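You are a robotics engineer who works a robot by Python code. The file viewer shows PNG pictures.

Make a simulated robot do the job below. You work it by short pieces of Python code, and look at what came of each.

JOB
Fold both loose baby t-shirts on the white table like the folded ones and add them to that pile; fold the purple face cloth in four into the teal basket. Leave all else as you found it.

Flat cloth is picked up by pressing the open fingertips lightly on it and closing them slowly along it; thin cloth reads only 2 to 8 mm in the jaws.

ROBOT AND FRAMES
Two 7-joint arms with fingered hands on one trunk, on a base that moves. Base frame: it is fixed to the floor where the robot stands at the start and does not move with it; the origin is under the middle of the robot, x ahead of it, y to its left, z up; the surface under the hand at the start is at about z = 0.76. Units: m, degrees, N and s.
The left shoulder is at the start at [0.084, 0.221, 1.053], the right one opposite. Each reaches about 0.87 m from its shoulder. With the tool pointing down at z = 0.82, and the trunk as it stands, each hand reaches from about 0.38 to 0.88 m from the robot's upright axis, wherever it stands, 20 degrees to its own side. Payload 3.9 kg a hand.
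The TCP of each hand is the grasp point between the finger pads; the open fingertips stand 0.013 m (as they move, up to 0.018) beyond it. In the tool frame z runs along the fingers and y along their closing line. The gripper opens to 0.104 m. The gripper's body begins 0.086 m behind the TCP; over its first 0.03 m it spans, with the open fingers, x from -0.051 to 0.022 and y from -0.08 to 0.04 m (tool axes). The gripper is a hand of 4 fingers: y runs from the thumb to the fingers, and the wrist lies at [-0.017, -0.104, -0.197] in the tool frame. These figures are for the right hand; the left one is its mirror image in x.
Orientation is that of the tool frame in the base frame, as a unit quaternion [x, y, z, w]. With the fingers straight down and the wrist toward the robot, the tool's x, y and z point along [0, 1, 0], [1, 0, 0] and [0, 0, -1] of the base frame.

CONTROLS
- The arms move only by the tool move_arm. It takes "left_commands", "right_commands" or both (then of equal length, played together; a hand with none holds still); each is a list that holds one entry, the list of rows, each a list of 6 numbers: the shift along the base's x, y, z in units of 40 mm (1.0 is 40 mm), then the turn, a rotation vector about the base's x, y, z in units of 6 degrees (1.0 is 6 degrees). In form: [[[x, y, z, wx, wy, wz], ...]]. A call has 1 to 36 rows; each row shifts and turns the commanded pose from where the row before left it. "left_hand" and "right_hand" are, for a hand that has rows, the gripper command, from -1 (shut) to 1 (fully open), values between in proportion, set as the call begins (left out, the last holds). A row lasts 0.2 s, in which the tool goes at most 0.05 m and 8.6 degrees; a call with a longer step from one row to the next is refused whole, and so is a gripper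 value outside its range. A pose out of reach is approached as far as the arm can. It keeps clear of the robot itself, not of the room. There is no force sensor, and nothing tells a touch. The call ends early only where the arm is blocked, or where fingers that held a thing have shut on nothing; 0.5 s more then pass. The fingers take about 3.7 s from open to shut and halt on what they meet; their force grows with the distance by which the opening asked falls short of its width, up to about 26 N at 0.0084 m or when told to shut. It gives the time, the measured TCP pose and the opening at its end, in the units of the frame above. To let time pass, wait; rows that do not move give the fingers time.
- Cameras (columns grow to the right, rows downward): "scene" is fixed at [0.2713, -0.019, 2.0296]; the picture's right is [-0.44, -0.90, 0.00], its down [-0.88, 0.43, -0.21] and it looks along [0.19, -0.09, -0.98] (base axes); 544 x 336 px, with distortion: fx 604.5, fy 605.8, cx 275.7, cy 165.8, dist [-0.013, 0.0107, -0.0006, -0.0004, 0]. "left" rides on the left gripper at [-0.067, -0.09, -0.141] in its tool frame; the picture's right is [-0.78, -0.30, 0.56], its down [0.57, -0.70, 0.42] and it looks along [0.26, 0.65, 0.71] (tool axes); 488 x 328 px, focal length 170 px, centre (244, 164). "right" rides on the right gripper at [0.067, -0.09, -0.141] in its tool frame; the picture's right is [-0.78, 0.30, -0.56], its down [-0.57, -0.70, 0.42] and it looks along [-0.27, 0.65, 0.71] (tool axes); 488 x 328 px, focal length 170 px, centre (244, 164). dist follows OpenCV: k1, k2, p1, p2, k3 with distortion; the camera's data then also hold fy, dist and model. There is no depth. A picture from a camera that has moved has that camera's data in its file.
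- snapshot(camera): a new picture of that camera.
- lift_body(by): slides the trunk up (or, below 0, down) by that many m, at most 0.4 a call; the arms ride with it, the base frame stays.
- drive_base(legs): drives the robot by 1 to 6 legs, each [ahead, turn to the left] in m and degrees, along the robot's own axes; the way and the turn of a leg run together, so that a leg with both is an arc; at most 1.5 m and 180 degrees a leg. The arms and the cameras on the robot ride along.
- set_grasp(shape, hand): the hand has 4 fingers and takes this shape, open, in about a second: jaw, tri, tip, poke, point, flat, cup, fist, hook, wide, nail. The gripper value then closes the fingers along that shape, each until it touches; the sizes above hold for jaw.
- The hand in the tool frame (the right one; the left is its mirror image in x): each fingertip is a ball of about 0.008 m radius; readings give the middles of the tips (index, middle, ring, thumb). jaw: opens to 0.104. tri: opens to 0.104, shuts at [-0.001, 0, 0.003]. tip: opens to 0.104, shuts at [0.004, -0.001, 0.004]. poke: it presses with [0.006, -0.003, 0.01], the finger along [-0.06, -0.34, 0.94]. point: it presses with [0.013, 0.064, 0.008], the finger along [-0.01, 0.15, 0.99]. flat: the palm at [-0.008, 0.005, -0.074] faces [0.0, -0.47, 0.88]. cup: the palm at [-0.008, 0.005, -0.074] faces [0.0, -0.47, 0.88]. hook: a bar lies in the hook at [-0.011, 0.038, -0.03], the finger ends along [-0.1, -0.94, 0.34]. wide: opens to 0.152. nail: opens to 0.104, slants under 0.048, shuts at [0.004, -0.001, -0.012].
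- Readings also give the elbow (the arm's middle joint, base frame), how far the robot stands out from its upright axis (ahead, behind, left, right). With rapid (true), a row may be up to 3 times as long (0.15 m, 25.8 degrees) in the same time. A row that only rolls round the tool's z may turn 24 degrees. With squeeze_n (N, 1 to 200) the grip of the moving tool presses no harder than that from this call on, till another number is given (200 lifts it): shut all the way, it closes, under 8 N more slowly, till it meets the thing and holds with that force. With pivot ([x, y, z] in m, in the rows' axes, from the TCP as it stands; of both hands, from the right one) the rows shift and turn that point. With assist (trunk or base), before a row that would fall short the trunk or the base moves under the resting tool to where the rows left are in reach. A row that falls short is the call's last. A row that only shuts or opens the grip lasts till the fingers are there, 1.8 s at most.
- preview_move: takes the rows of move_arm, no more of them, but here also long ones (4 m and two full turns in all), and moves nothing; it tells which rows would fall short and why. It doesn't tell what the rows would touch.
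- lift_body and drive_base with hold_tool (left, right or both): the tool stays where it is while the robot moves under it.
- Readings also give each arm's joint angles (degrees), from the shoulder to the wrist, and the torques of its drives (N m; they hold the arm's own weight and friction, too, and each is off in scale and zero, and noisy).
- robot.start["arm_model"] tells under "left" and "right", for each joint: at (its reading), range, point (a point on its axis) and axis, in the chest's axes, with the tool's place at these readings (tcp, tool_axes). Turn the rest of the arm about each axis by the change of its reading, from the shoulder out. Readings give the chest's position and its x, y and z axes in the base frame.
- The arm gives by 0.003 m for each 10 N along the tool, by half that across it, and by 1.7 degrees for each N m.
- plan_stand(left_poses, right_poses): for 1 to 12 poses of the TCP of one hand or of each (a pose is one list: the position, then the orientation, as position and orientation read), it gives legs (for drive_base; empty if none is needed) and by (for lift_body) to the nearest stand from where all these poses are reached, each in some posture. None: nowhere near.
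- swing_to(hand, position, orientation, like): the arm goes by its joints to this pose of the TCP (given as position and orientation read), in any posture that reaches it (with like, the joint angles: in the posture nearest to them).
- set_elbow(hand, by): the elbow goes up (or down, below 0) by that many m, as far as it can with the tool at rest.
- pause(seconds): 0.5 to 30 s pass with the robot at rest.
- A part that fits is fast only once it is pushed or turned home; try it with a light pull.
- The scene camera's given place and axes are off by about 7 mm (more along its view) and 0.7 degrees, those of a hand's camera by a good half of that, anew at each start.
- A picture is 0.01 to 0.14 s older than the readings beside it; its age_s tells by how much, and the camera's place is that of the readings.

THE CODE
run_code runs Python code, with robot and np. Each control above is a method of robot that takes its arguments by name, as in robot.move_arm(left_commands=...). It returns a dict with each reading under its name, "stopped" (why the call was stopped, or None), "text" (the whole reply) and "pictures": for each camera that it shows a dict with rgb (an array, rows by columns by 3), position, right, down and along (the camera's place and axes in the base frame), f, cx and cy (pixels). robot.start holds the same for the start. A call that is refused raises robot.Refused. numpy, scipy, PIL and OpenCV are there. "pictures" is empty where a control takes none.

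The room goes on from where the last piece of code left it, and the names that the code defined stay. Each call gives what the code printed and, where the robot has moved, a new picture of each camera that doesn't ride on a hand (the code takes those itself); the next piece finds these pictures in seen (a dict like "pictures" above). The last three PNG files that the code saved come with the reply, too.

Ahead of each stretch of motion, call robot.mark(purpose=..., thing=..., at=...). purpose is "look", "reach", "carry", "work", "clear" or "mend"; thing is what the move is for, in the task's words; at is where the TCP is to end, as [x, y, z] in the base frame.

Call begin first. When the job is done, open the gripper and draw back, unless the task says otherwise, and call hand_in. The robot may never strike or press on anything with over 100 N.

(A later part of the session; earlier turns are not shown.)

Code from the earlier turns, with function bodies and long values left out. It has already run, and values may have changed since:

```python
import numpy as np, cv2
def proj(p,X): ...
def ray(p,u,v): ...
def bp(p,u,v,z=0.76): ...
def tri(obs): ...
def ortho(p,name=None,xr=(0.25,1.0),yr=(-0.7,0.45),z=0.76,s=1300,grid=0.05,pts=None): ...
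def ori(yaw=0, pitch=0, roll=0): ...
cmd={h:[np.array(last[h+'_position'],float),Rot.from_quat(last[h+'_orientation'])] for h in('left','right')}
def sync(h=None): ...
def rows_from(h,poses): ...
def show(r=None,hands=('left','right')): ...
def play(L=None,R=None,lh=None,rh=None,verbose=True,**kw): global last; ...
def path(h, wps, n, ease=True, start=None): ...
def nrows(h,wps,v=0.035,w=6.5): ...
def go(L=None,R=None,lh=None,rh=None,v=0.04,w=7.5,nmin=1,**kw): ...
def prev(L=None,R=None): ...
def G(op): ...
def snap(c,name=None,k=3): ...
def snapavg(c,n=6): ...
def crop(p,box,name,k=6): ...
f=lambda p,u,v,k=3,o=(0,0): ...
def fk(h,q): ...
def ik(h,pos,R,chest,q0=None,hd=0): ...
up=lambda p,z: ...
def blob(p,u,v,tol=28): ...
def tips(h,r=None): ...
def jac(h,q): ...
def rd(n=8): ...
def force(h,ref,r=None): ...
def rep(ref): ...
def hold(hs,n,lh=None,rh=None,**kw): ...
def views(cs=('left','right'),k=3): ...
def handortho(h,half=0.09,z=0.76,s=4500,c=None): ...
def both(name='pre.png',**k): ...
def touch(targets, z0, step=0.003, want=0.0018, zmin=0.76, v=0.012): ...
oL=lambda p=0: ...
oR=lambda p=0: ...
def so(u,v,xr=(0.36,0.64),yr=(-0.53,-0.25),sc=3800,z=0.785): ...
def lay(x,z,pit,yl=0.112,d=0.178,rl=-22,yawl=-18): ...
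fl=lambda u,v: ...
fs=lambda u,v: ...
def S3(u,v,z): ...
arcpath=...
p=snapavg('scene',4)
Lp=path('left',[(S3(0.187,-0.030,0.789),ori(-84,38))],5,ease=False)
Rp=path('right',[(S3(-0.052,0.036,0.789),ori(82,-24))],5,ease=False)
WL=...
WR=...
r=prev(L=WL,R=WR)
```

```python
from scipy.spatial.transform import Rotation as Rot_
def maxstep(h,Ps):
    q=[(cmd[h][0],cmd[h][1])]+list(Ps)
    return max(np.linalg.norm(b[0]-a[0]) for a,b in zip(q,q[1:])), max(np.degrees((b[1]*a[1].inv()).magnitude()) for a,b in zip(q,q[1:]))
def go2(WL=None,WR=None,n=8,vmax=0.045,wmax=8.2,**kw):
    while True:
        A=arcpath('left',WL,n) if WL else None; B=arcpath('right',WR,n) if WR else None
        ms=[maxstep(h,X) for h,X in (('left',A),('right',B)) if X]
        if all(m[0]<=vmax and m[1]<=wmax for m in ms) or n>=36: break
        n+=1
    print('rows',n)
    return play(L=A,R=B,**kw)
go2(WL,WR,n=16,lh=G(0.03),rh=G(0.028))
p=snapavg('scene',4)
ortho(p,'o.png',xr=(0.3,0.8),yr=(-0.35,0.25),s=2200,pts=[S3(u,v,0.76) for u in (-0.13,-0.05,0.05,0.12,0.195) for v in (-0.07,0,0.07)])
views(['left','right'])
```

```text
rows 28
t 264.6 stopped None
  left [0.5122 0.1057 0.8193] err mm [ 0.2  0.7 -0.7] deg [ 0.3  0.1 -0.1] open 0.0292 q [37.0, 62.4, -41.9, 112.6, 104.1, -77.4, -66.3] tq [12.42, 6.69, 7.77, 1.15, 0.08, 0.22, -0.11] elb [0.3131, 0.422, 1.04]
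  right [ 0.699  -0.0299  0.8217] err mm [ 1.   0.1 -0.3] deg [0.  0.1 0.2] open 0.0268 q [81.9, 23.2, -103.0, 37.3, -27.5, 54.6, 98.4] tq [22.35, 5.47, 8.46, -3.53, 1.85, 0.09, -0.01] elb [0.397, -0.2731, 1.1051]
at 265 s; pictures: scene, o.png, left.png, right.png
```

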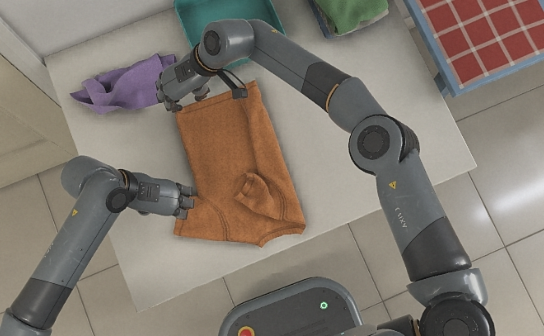

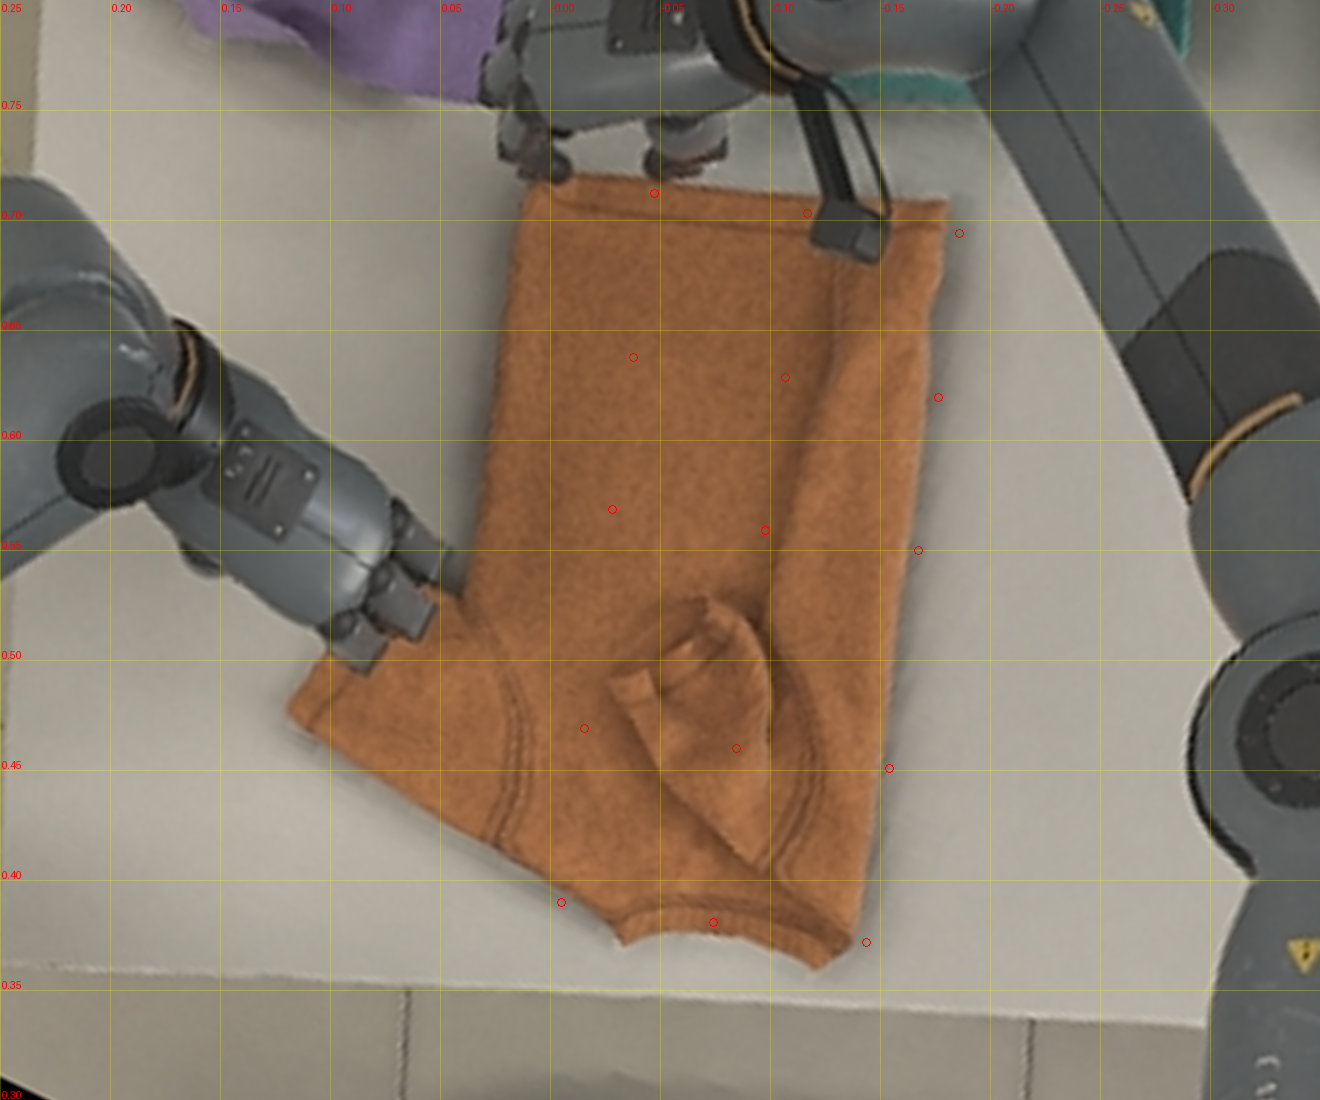

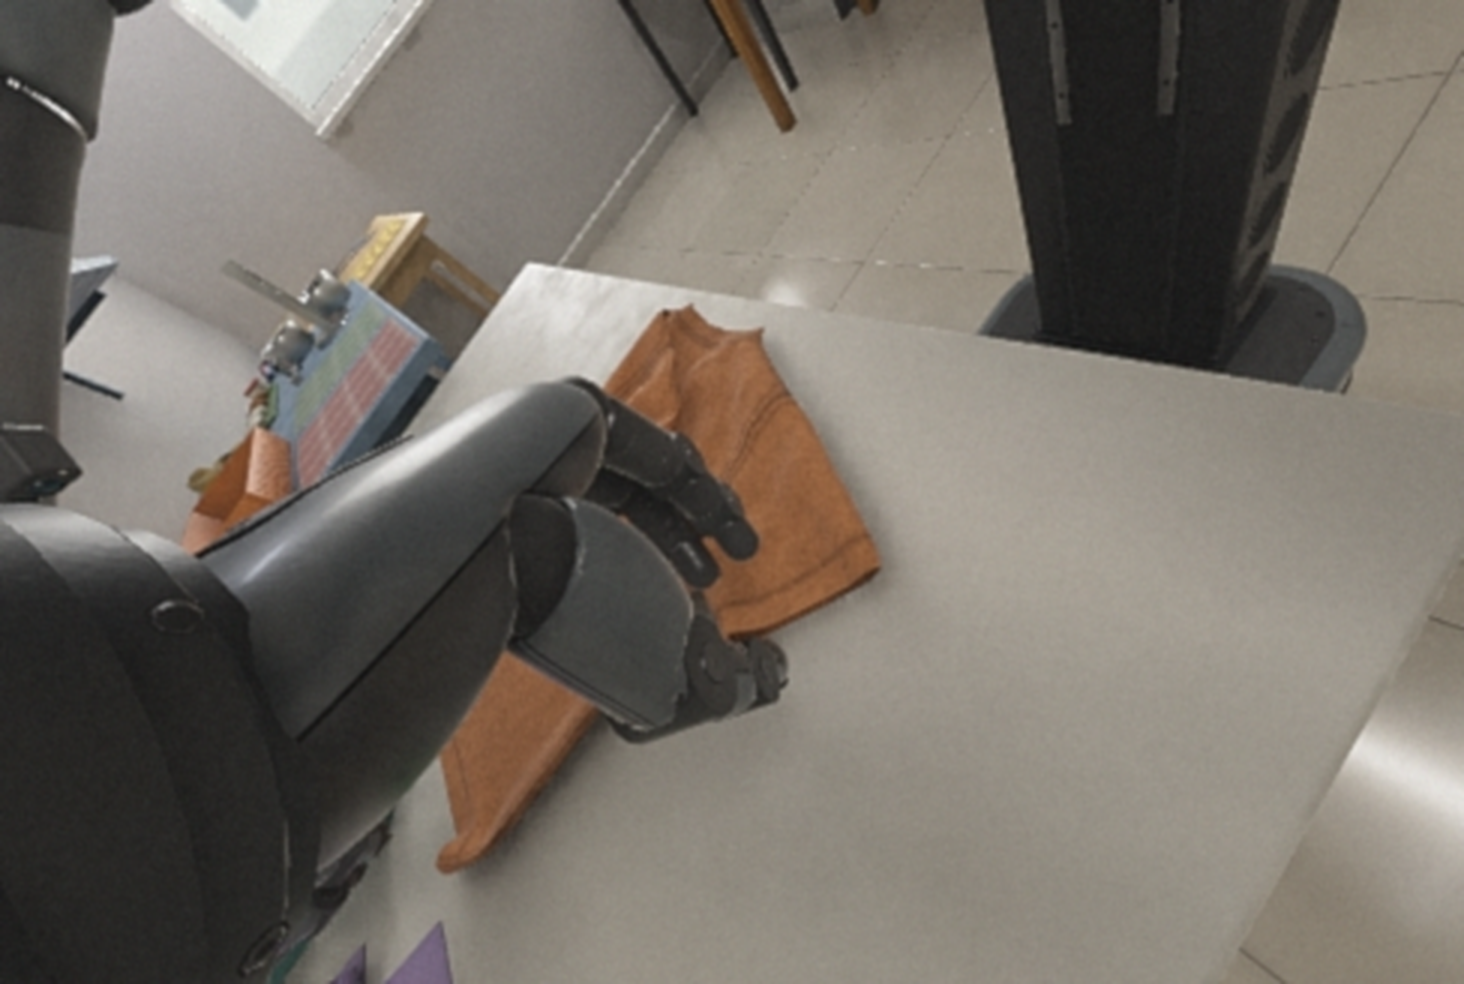

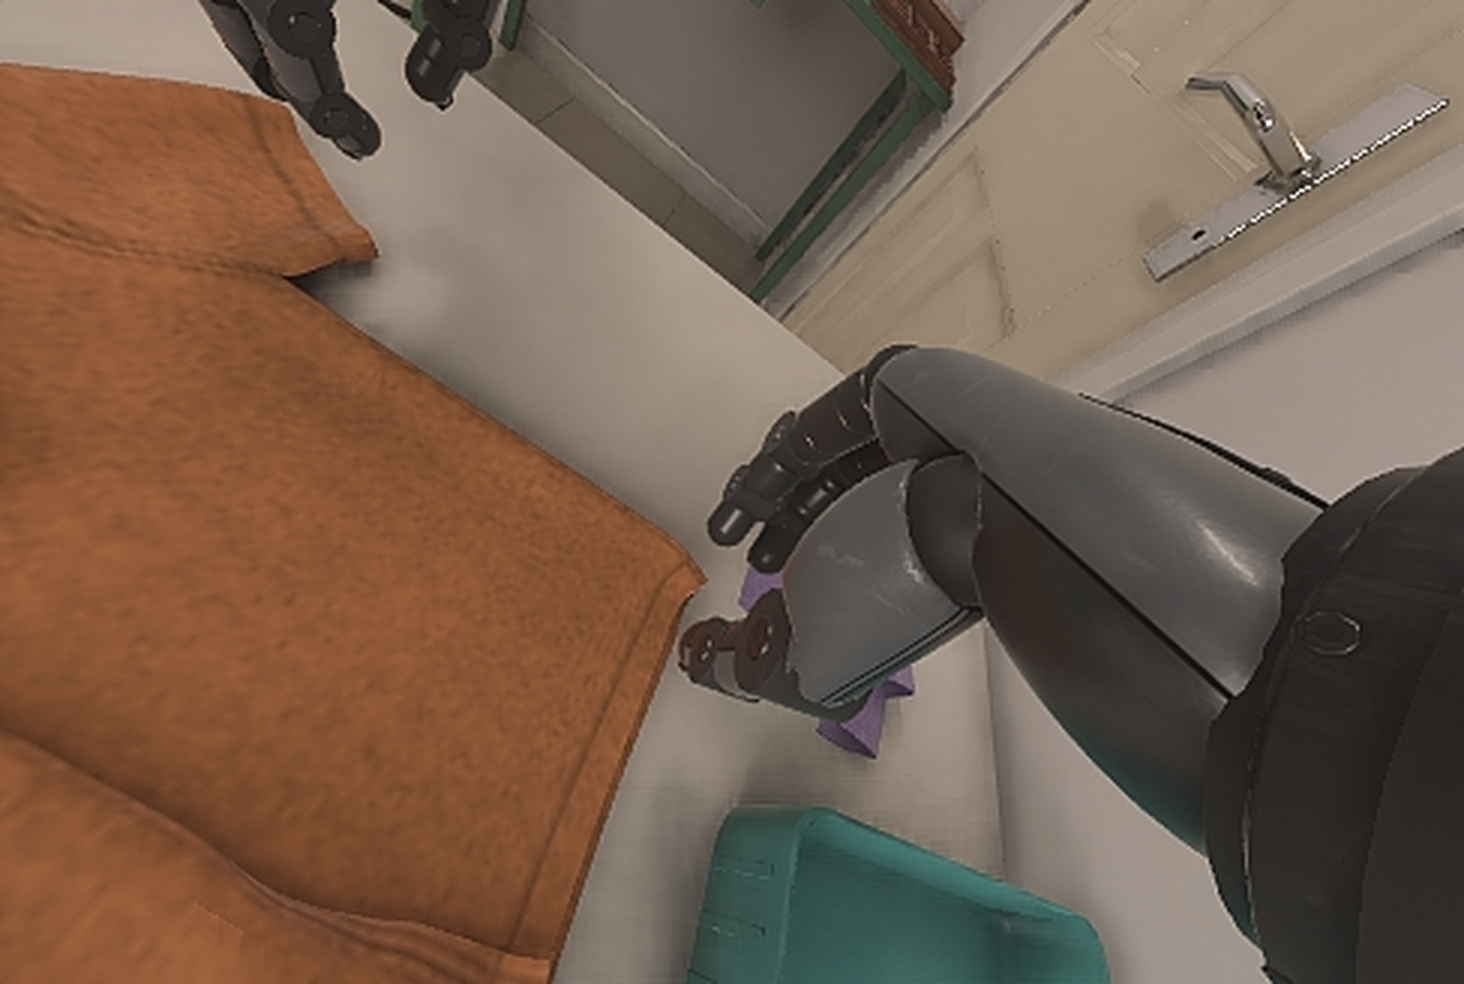

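```python
pl=snapavg('left',6); pr=snapavg('right',6)
ortho(pl,'ol.png',xr=(0.43,0.59),yr=(0.02,0.18),z=0.764,s=5500,pts=tips('left'))
ortho(pr,'or.png',xr=(0.62,0.78),yr=(-0.09,0.07),z=0.764,s=5500,pts=tips('right'))
print(tips('left'),tips('right'))
```

```text
[[0.49359859 0.08980489 0.81554857]
 [0.51212429 0.08012909 0.81528839]
 [0.52820816 0.07094603 0.81993277]
 [0.52311218 0.1269775  0.81668231]] [[ 0.69294652 -0.0069675   0.81761518]
 [ 0.71383358 -0.00922153  0.81747321]
 [ 0.73253007 -0.01279003  0.82133544]
 [ 0.69573387 -0.05297064  0.81840337]]
at 265 s; pictures: ol.png, or.png
```

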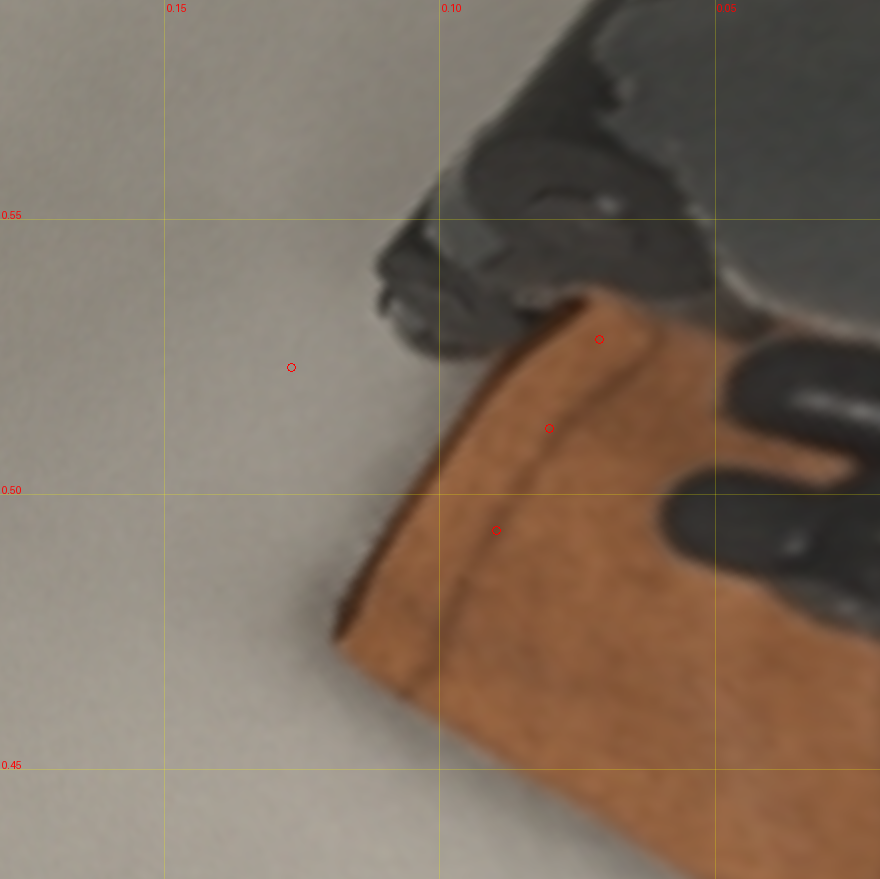

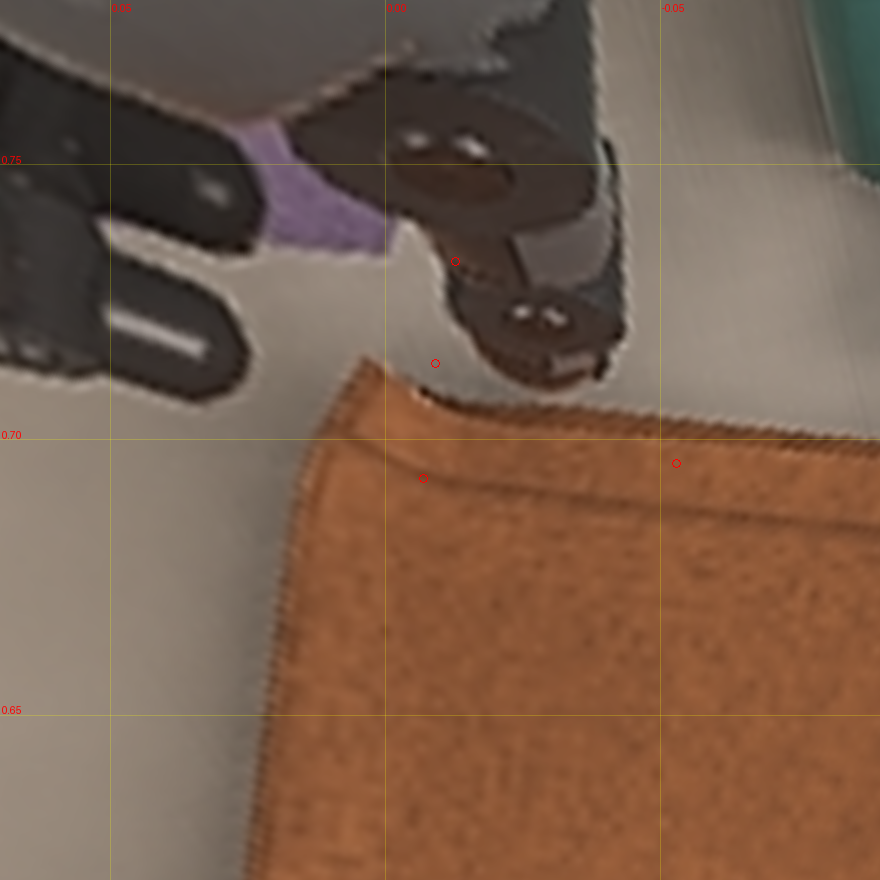

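```python
ol_=ori(-121,0); or_=ori(82,0)
WL=[(np.array([0.499,0.090,0.79]),ol_),(np.array([0.497,0.087,0.777]),ol_),(np.array([0.497,0.087,0.7705]),ol_)]
WR=[(np.array([0.687,-0.002,0.79]),or_),(np.array([0.685,0.001,0.776]),or_),(np.array([0.685,0.001,0.7685]),or_)]
r=prev(L=WL,R=WR)
if 'every row is in reach' in r['text']:
    go2(WL,WR,n=6)
    hold('lr',1,-1,-1)
    views(['left','right'])
```

```text
every row is in reach
left fingertips at the last pose, as now bent (base frame): [[0.478, 0.072, 0.766], [0.495, 0.062, 0.766], [0.512, 0.052, 0.77], [0.509, 0.107, 0.767]]
right fingertips at the last pose, as now bent (base frame): [[0.68, 0.024, 0.764], [0.7, 0.021, 0.764], [0.719, 0.018, 0.768], [0.682, -0.022, 0.765]]
rows 6
t 266.0 stopped None
  left [0.4972 0.0867 0.7729] err mm [ 0.2 -0.3  2.4] deg [0.1 0.1 0.1] open 0.0295 q [36.1, 58.5, -47.6, 111.1, 99.5, -74.2, -68.8] tq [10.49, 6.24, 5.99, 0.61, -0.33, 0.06, -0.17] elb [0.3149, 0.4101, 1.0202]
  right [0.6854 0.0008 0.7704] err mm [ 0.4 -0.2  1.9] deg [-0.  -0.1  0.1] open 0.0268 q [77.7, 16.8, -103.8, 32.9, -27.5, 50.7, 97.1] tq [19.5, 3.9, 6.02, -2.84, 1.08, 0.07, -0.01] elb [0.393, -0.249, 1.073]
t 268.1 stopped None
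  left [0.4971 0.0866 0.7733] err mm [ 0.1 -0.4  2.8] deg [ 0.2 -0.1  0.1] open 0.0 q [36.0, 58.6, -47.5, 111.3, 99.5, -74.1, -68.7] tq [10.43, 7.49, 5.61, 1.06, -0.48, -0.06, -0.15] elb [0.3151, 0.4112, 1.0199]
  right [6.852e-01 7.000e-04 7.707e-01] err mm [ 0.2 -0.3  2.2] deg [-0.1 -0.1  0.1] open 0.0 q [77.8, 16.9, -103.8, 33.0, -27.6, 50.7, 97.2] tq [18.88, 3.99, 6.35, -2.83, 1.09, -0.24, -0.05] elb [0.393, -0.249, 1.073]
at 268 s; pictures: scene, left.png, right.png
```

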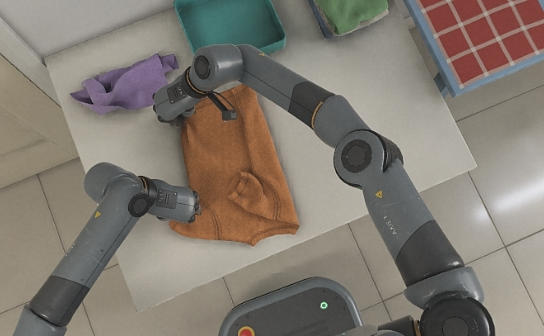

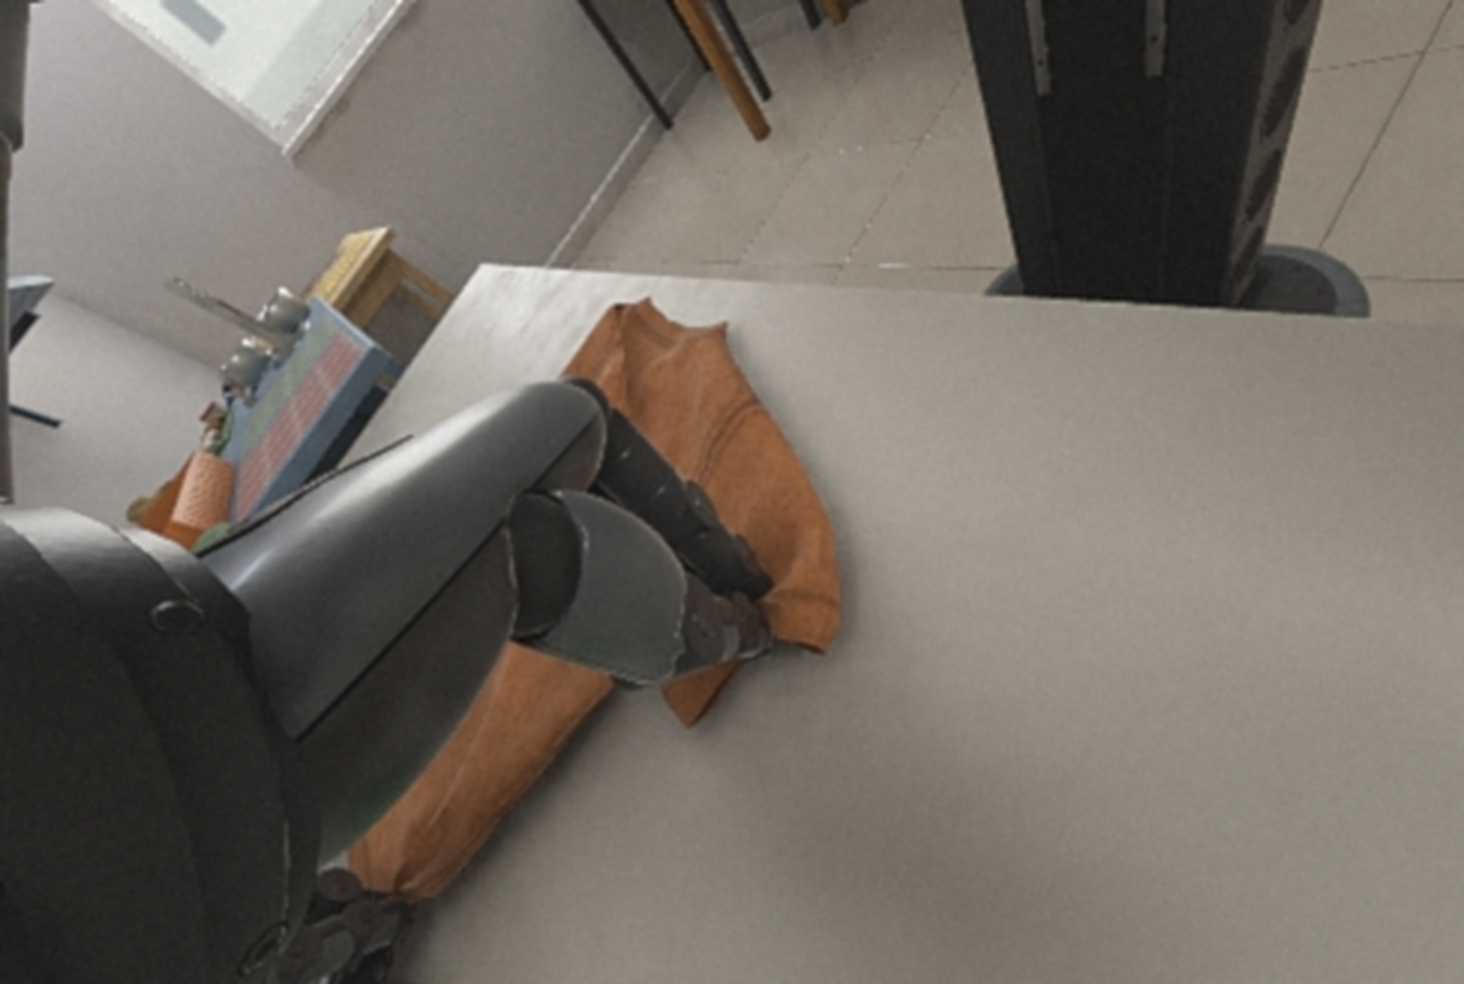

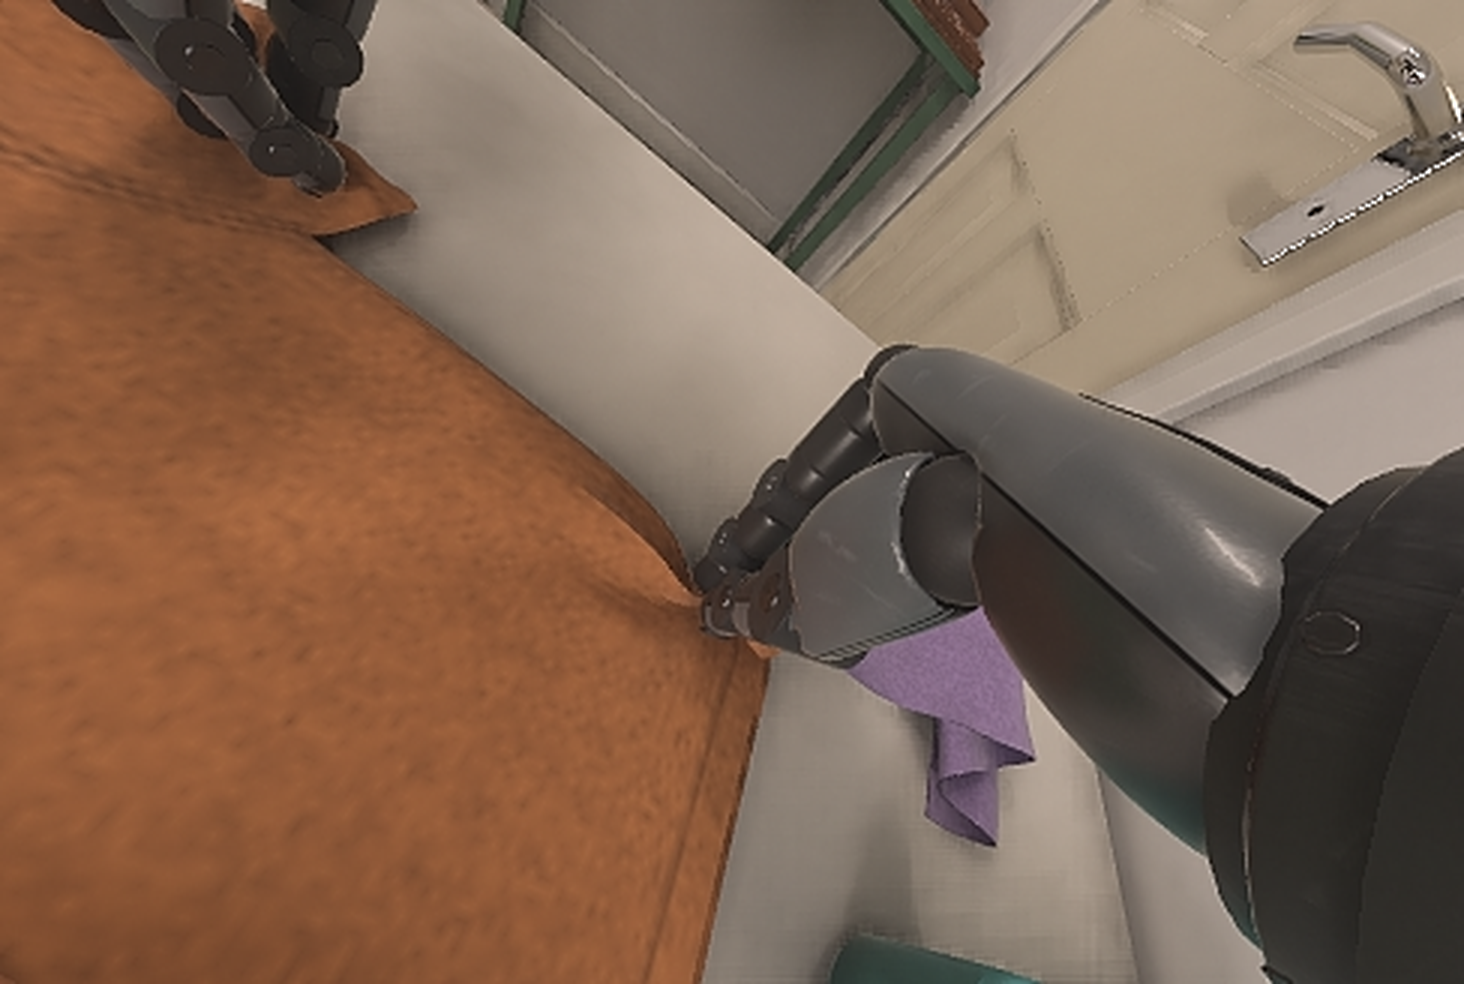

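```python
p=snapavg('scene',6)
ortho(p,'o.png',xr=(0.3,0.8),yr=(-0.35,0.25),s=2200,pts=[S3(u,v,0.76) for u in (-0.13,-0.05,0.05,0.12,0.195) for v in (-0.07,0,0.07)])
```

```text
at 268 s; pictures: o.png
```

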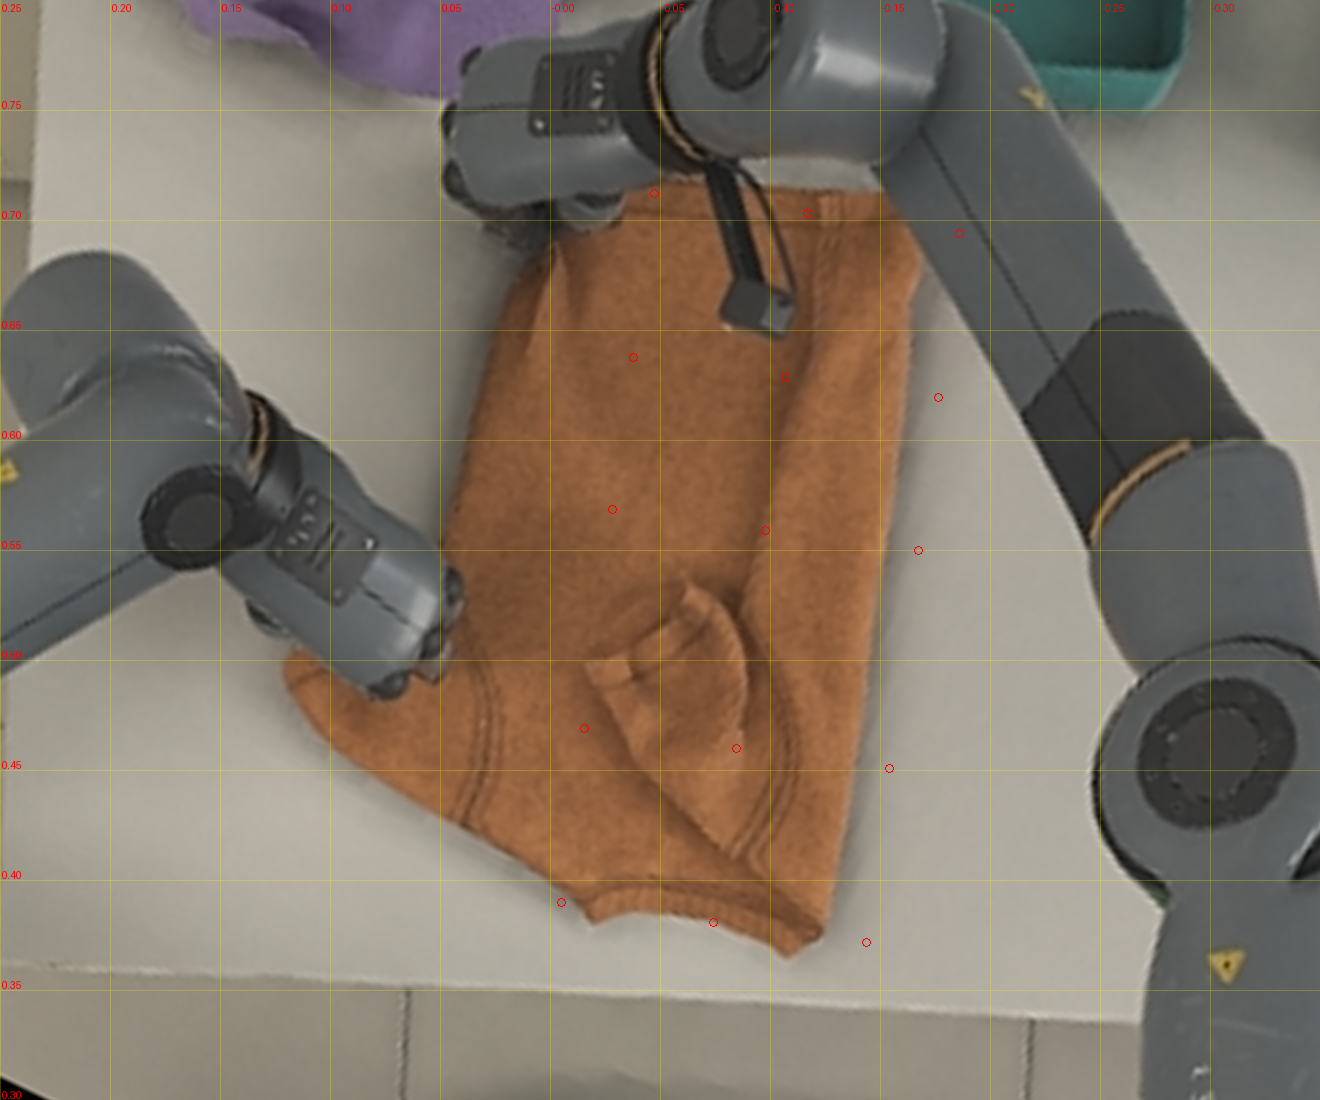

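```python
WR=[(S3(0.163,0.110,0.786),ori(82,8)),(S3(0.164,0.088,0.797),ori(82,20)),(S3(0.165,0.068,0.793),ori(82,31)),(S3(0.165,0.056,0.785),ori(82,38))]
WL=[(S3(-0.036,0.152,0.815),ori(-114,-3)),(S3(-0.036,0.092,0.842),ori(-102,-10)),(S3(-0.035,0.037,0.828),ori(-90,-18)),(S3(-0.034,0.012,0.80),ori(-82,-24))]
r=prev(L=WL,R=WR)
if 'every row is in reach' in r['text']:
    robot.mark(purpose='work',thing='orange baby t-shirt',at=list(WL[-1][0]))
    go2(WL,WR,n=14)
    p=snapavg('scene',4)
    ortho(p,'o.png',xr=(0.3,0.8),yr=(-0.35,0.25),s=2200,pts=[S3(u,v,0.76) for u in (-0.13,-0.05,0.05,0.12,0.195) for v in (-0.055,0.085)])
    views(['left','right'])
```

```text
every row is in reach
left fingertips at the last pose, as now bent (base frame): [[0.471, -0.077, 0.795], [0.489, -0.074, 0.794], [0.506, -0.07, 0.799], [0.478, -0.064, 0.8]]
right fingertips at the last pose, as now bent (base frame): [[0.675, -0.054, 0.783], [0.693, -0.053, 0.785], [0.71, -0.06, 0.785], [0.683, -0.062, 0.777]]
rows 14
t 271.4 stopped None
  left [ 0.4781 -0.0747  0.8003] err mm [0.7 0.5 0.3] deg [ 0.1 -0.2  0.3] open 0.0 q [54.8, 33.6, -67.0, 112.0, 61.5, -81.5, 6.9] tq [13.28, 2.13, 7.62, 2.5, -0.69, 0.24, -0.11] elb [0.3961, 0.281, 1.008]
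  right [ 0.6818 -0.0575  0.7847] err mm [ 1.4  0.  -0.3] deg [ 0.1 -0.  -0.1] open 0.0 q [56.8, 25.6, -78.6, 34.2, -8.7, 63.4, 63.0] tq [20.56, 4.45, 7.69, 1.36, 1.31, 0.55, 0.06] elb [0.349, -0.315, 0.997]
at 271 s; pictures: scene, o.png, left.png, right.png
```

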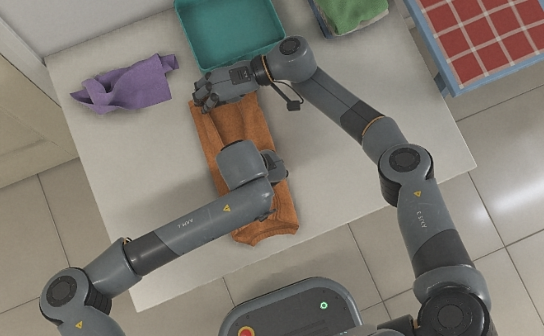

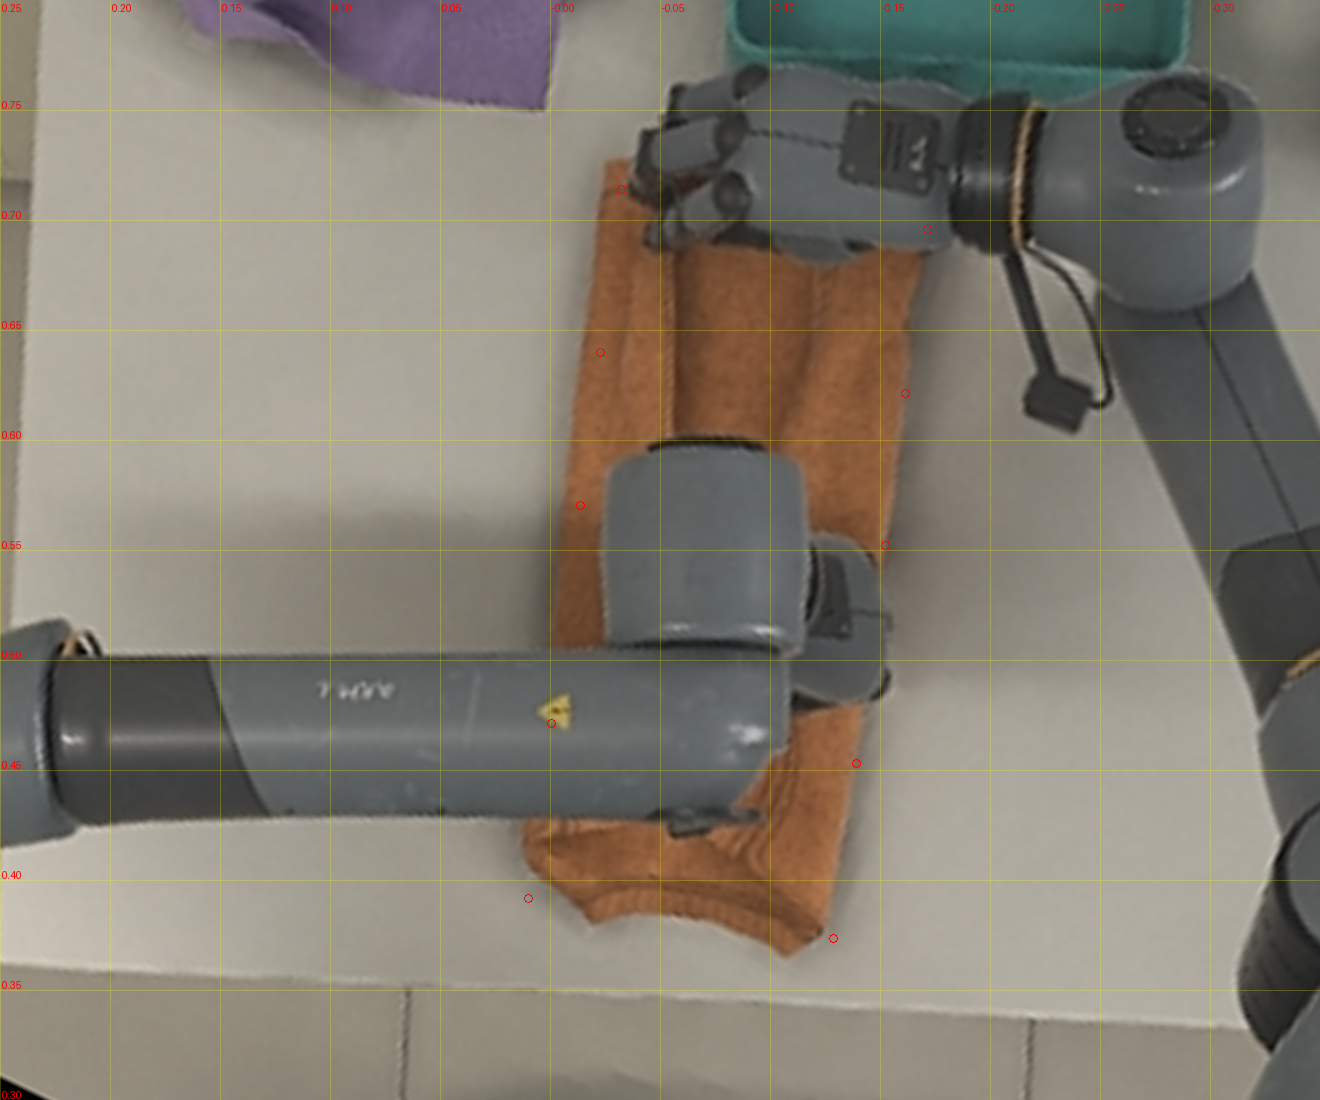

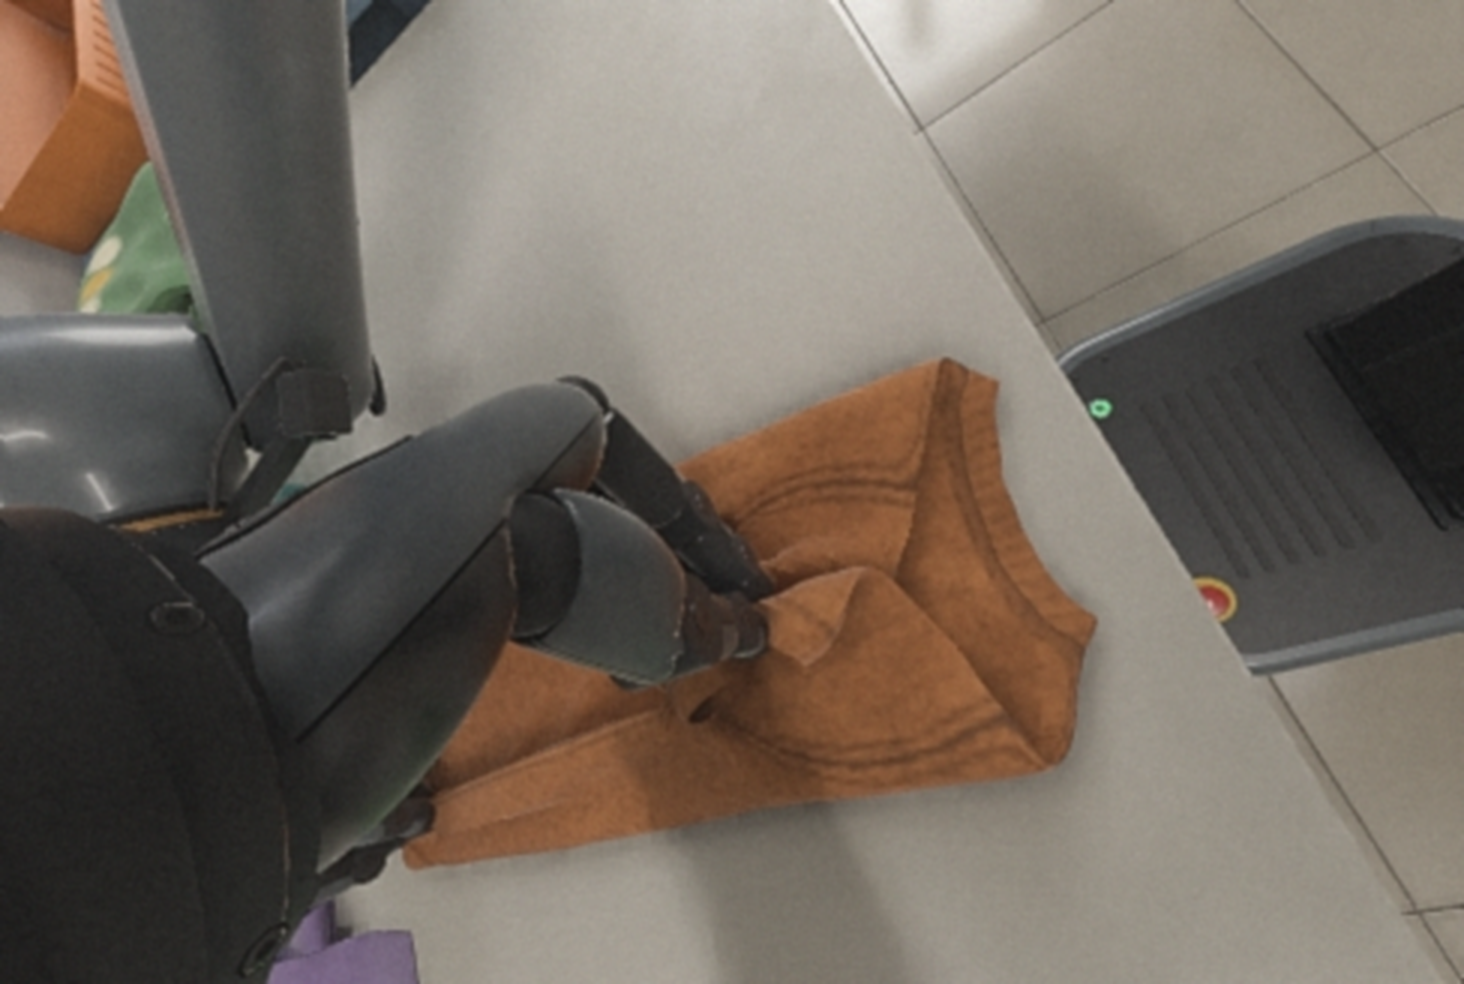

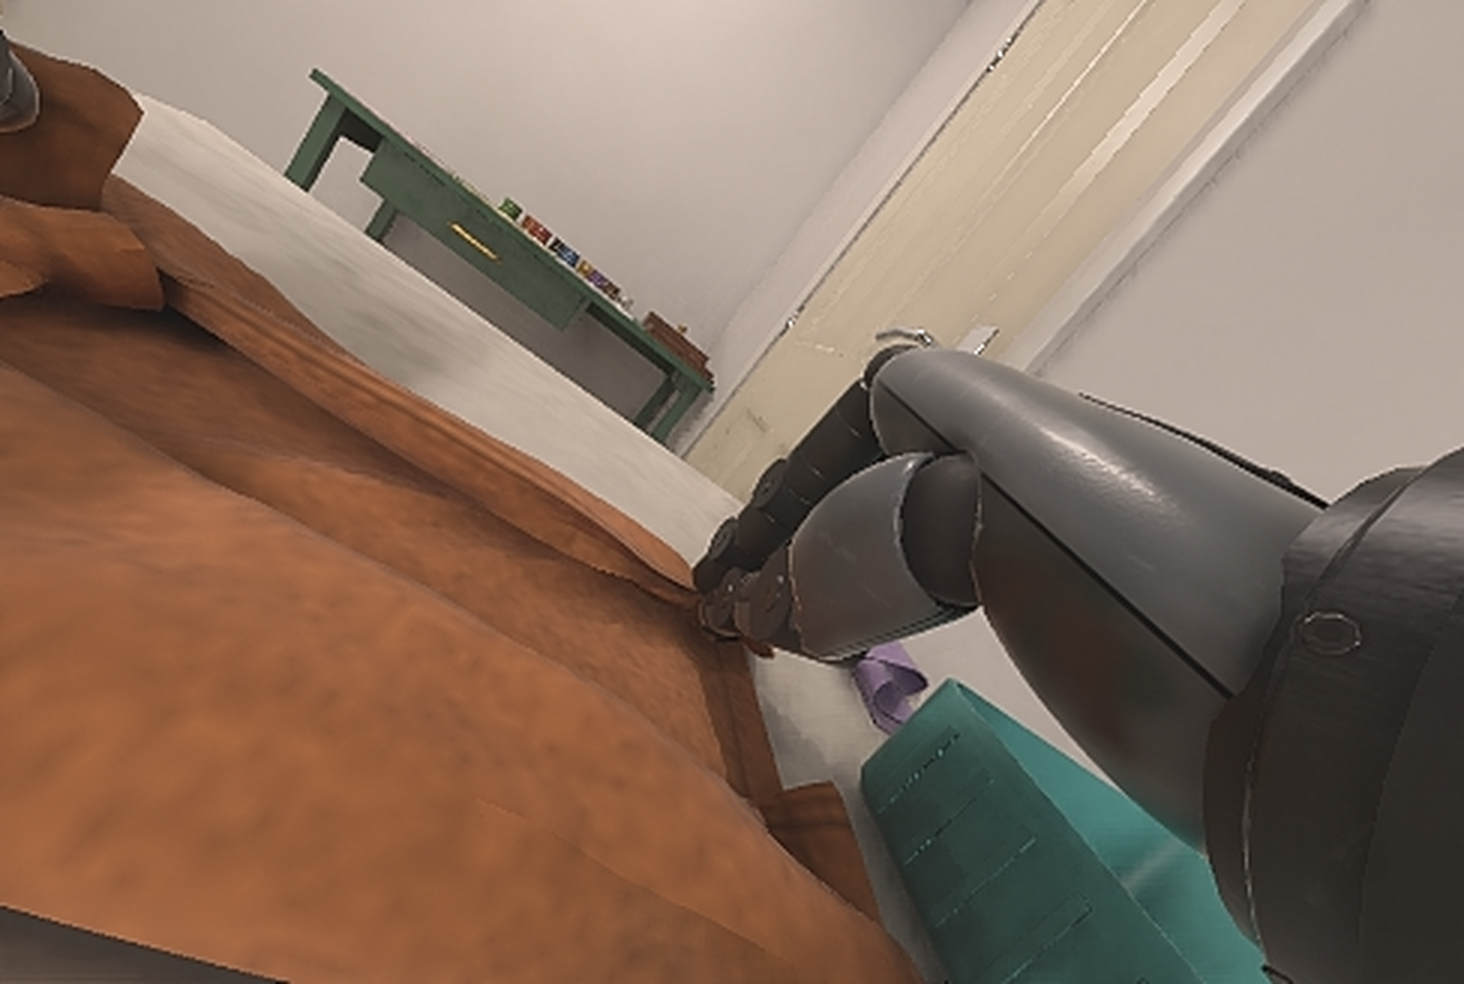

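```python
go2([(S3(-0.034,-0.001,0.794),ori(-82,-24))],[(S3(0.165,0.043,0.784),ori(82,38))],n=3)
robot.mark(purpose='clear',thing='orange baby t-shirt',at=list(S3(-0.034,-0.03,0.83)))
Lp=path('left',[(S3(-0.034,-0.001,0.795),ori(-82,-24))],5,ease=False)
Rp=path('right',[(S3(0.165,0.043,0.788),ori(82,38))],5,ease=False)
play(L=Lp,R=Rp,lh=G(0.028),rh=G(0.026))
views(['left','right'])
```

```text
rows 3
t 272.3 stopped None
  left [ 0.476  -0.0875  0.7937] err mm [ 0.3  0.6 -0.3] deg [ 0.1 -0.1  0.2] open 0.0 q [55.2, 31.2, -68.0, 110.0, 60.6, -81.1, 7.5] tq [14.5, 1.08, 7.62, 2.24, -0.89, 0.37, -0.13] elb [0.3981, 0.269, 1.0049]
  right [ 0.6796 -0.0704  0.7839] err mm [ 0.9  0.  -0.1] deg [ 0.1 -0.  -0.1] open 0.0 q [56.3, 27.1, -78.3, 34.9, -8.9, 64.2, 62.8] tq [20.09, 4.38, 7.93, 0.66, 1.43, 0.76, 0.05] elb [0.347, -0.3229, 0.9979]
t 274.4 stopped None
  left [ 0.476  -0.088   0.7944] err mm [ 0.3  0.1 -0.6] deg [ 0.1 -0.2  0.2] open 0.0292 q [55.2, 31.2, -68.0, 110.0, 60.6, -81.1, 7.5] tq [13.9, 1.73, 7.4, 2.24, -0.85, 0.25, -0.1] elb [0.3981, 0.269, 1.0049]
  right [ 0.6801 -0.0701  0.7875] err mm [ 1.4  0.3 -0.5] deg [ 0.1 -0.  -0.1] open 0.0265 q [56.4, 27.6, -78.2, 35.7, -9.0, 63.9, 63.2] tq [20.41, 5.35, 8.39, 1.36, 1.35, 0.61, 0.05] elb [0.347, -0.3251, 0.9992]
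at 274 s; pictures: scene, left.png, right.png
```

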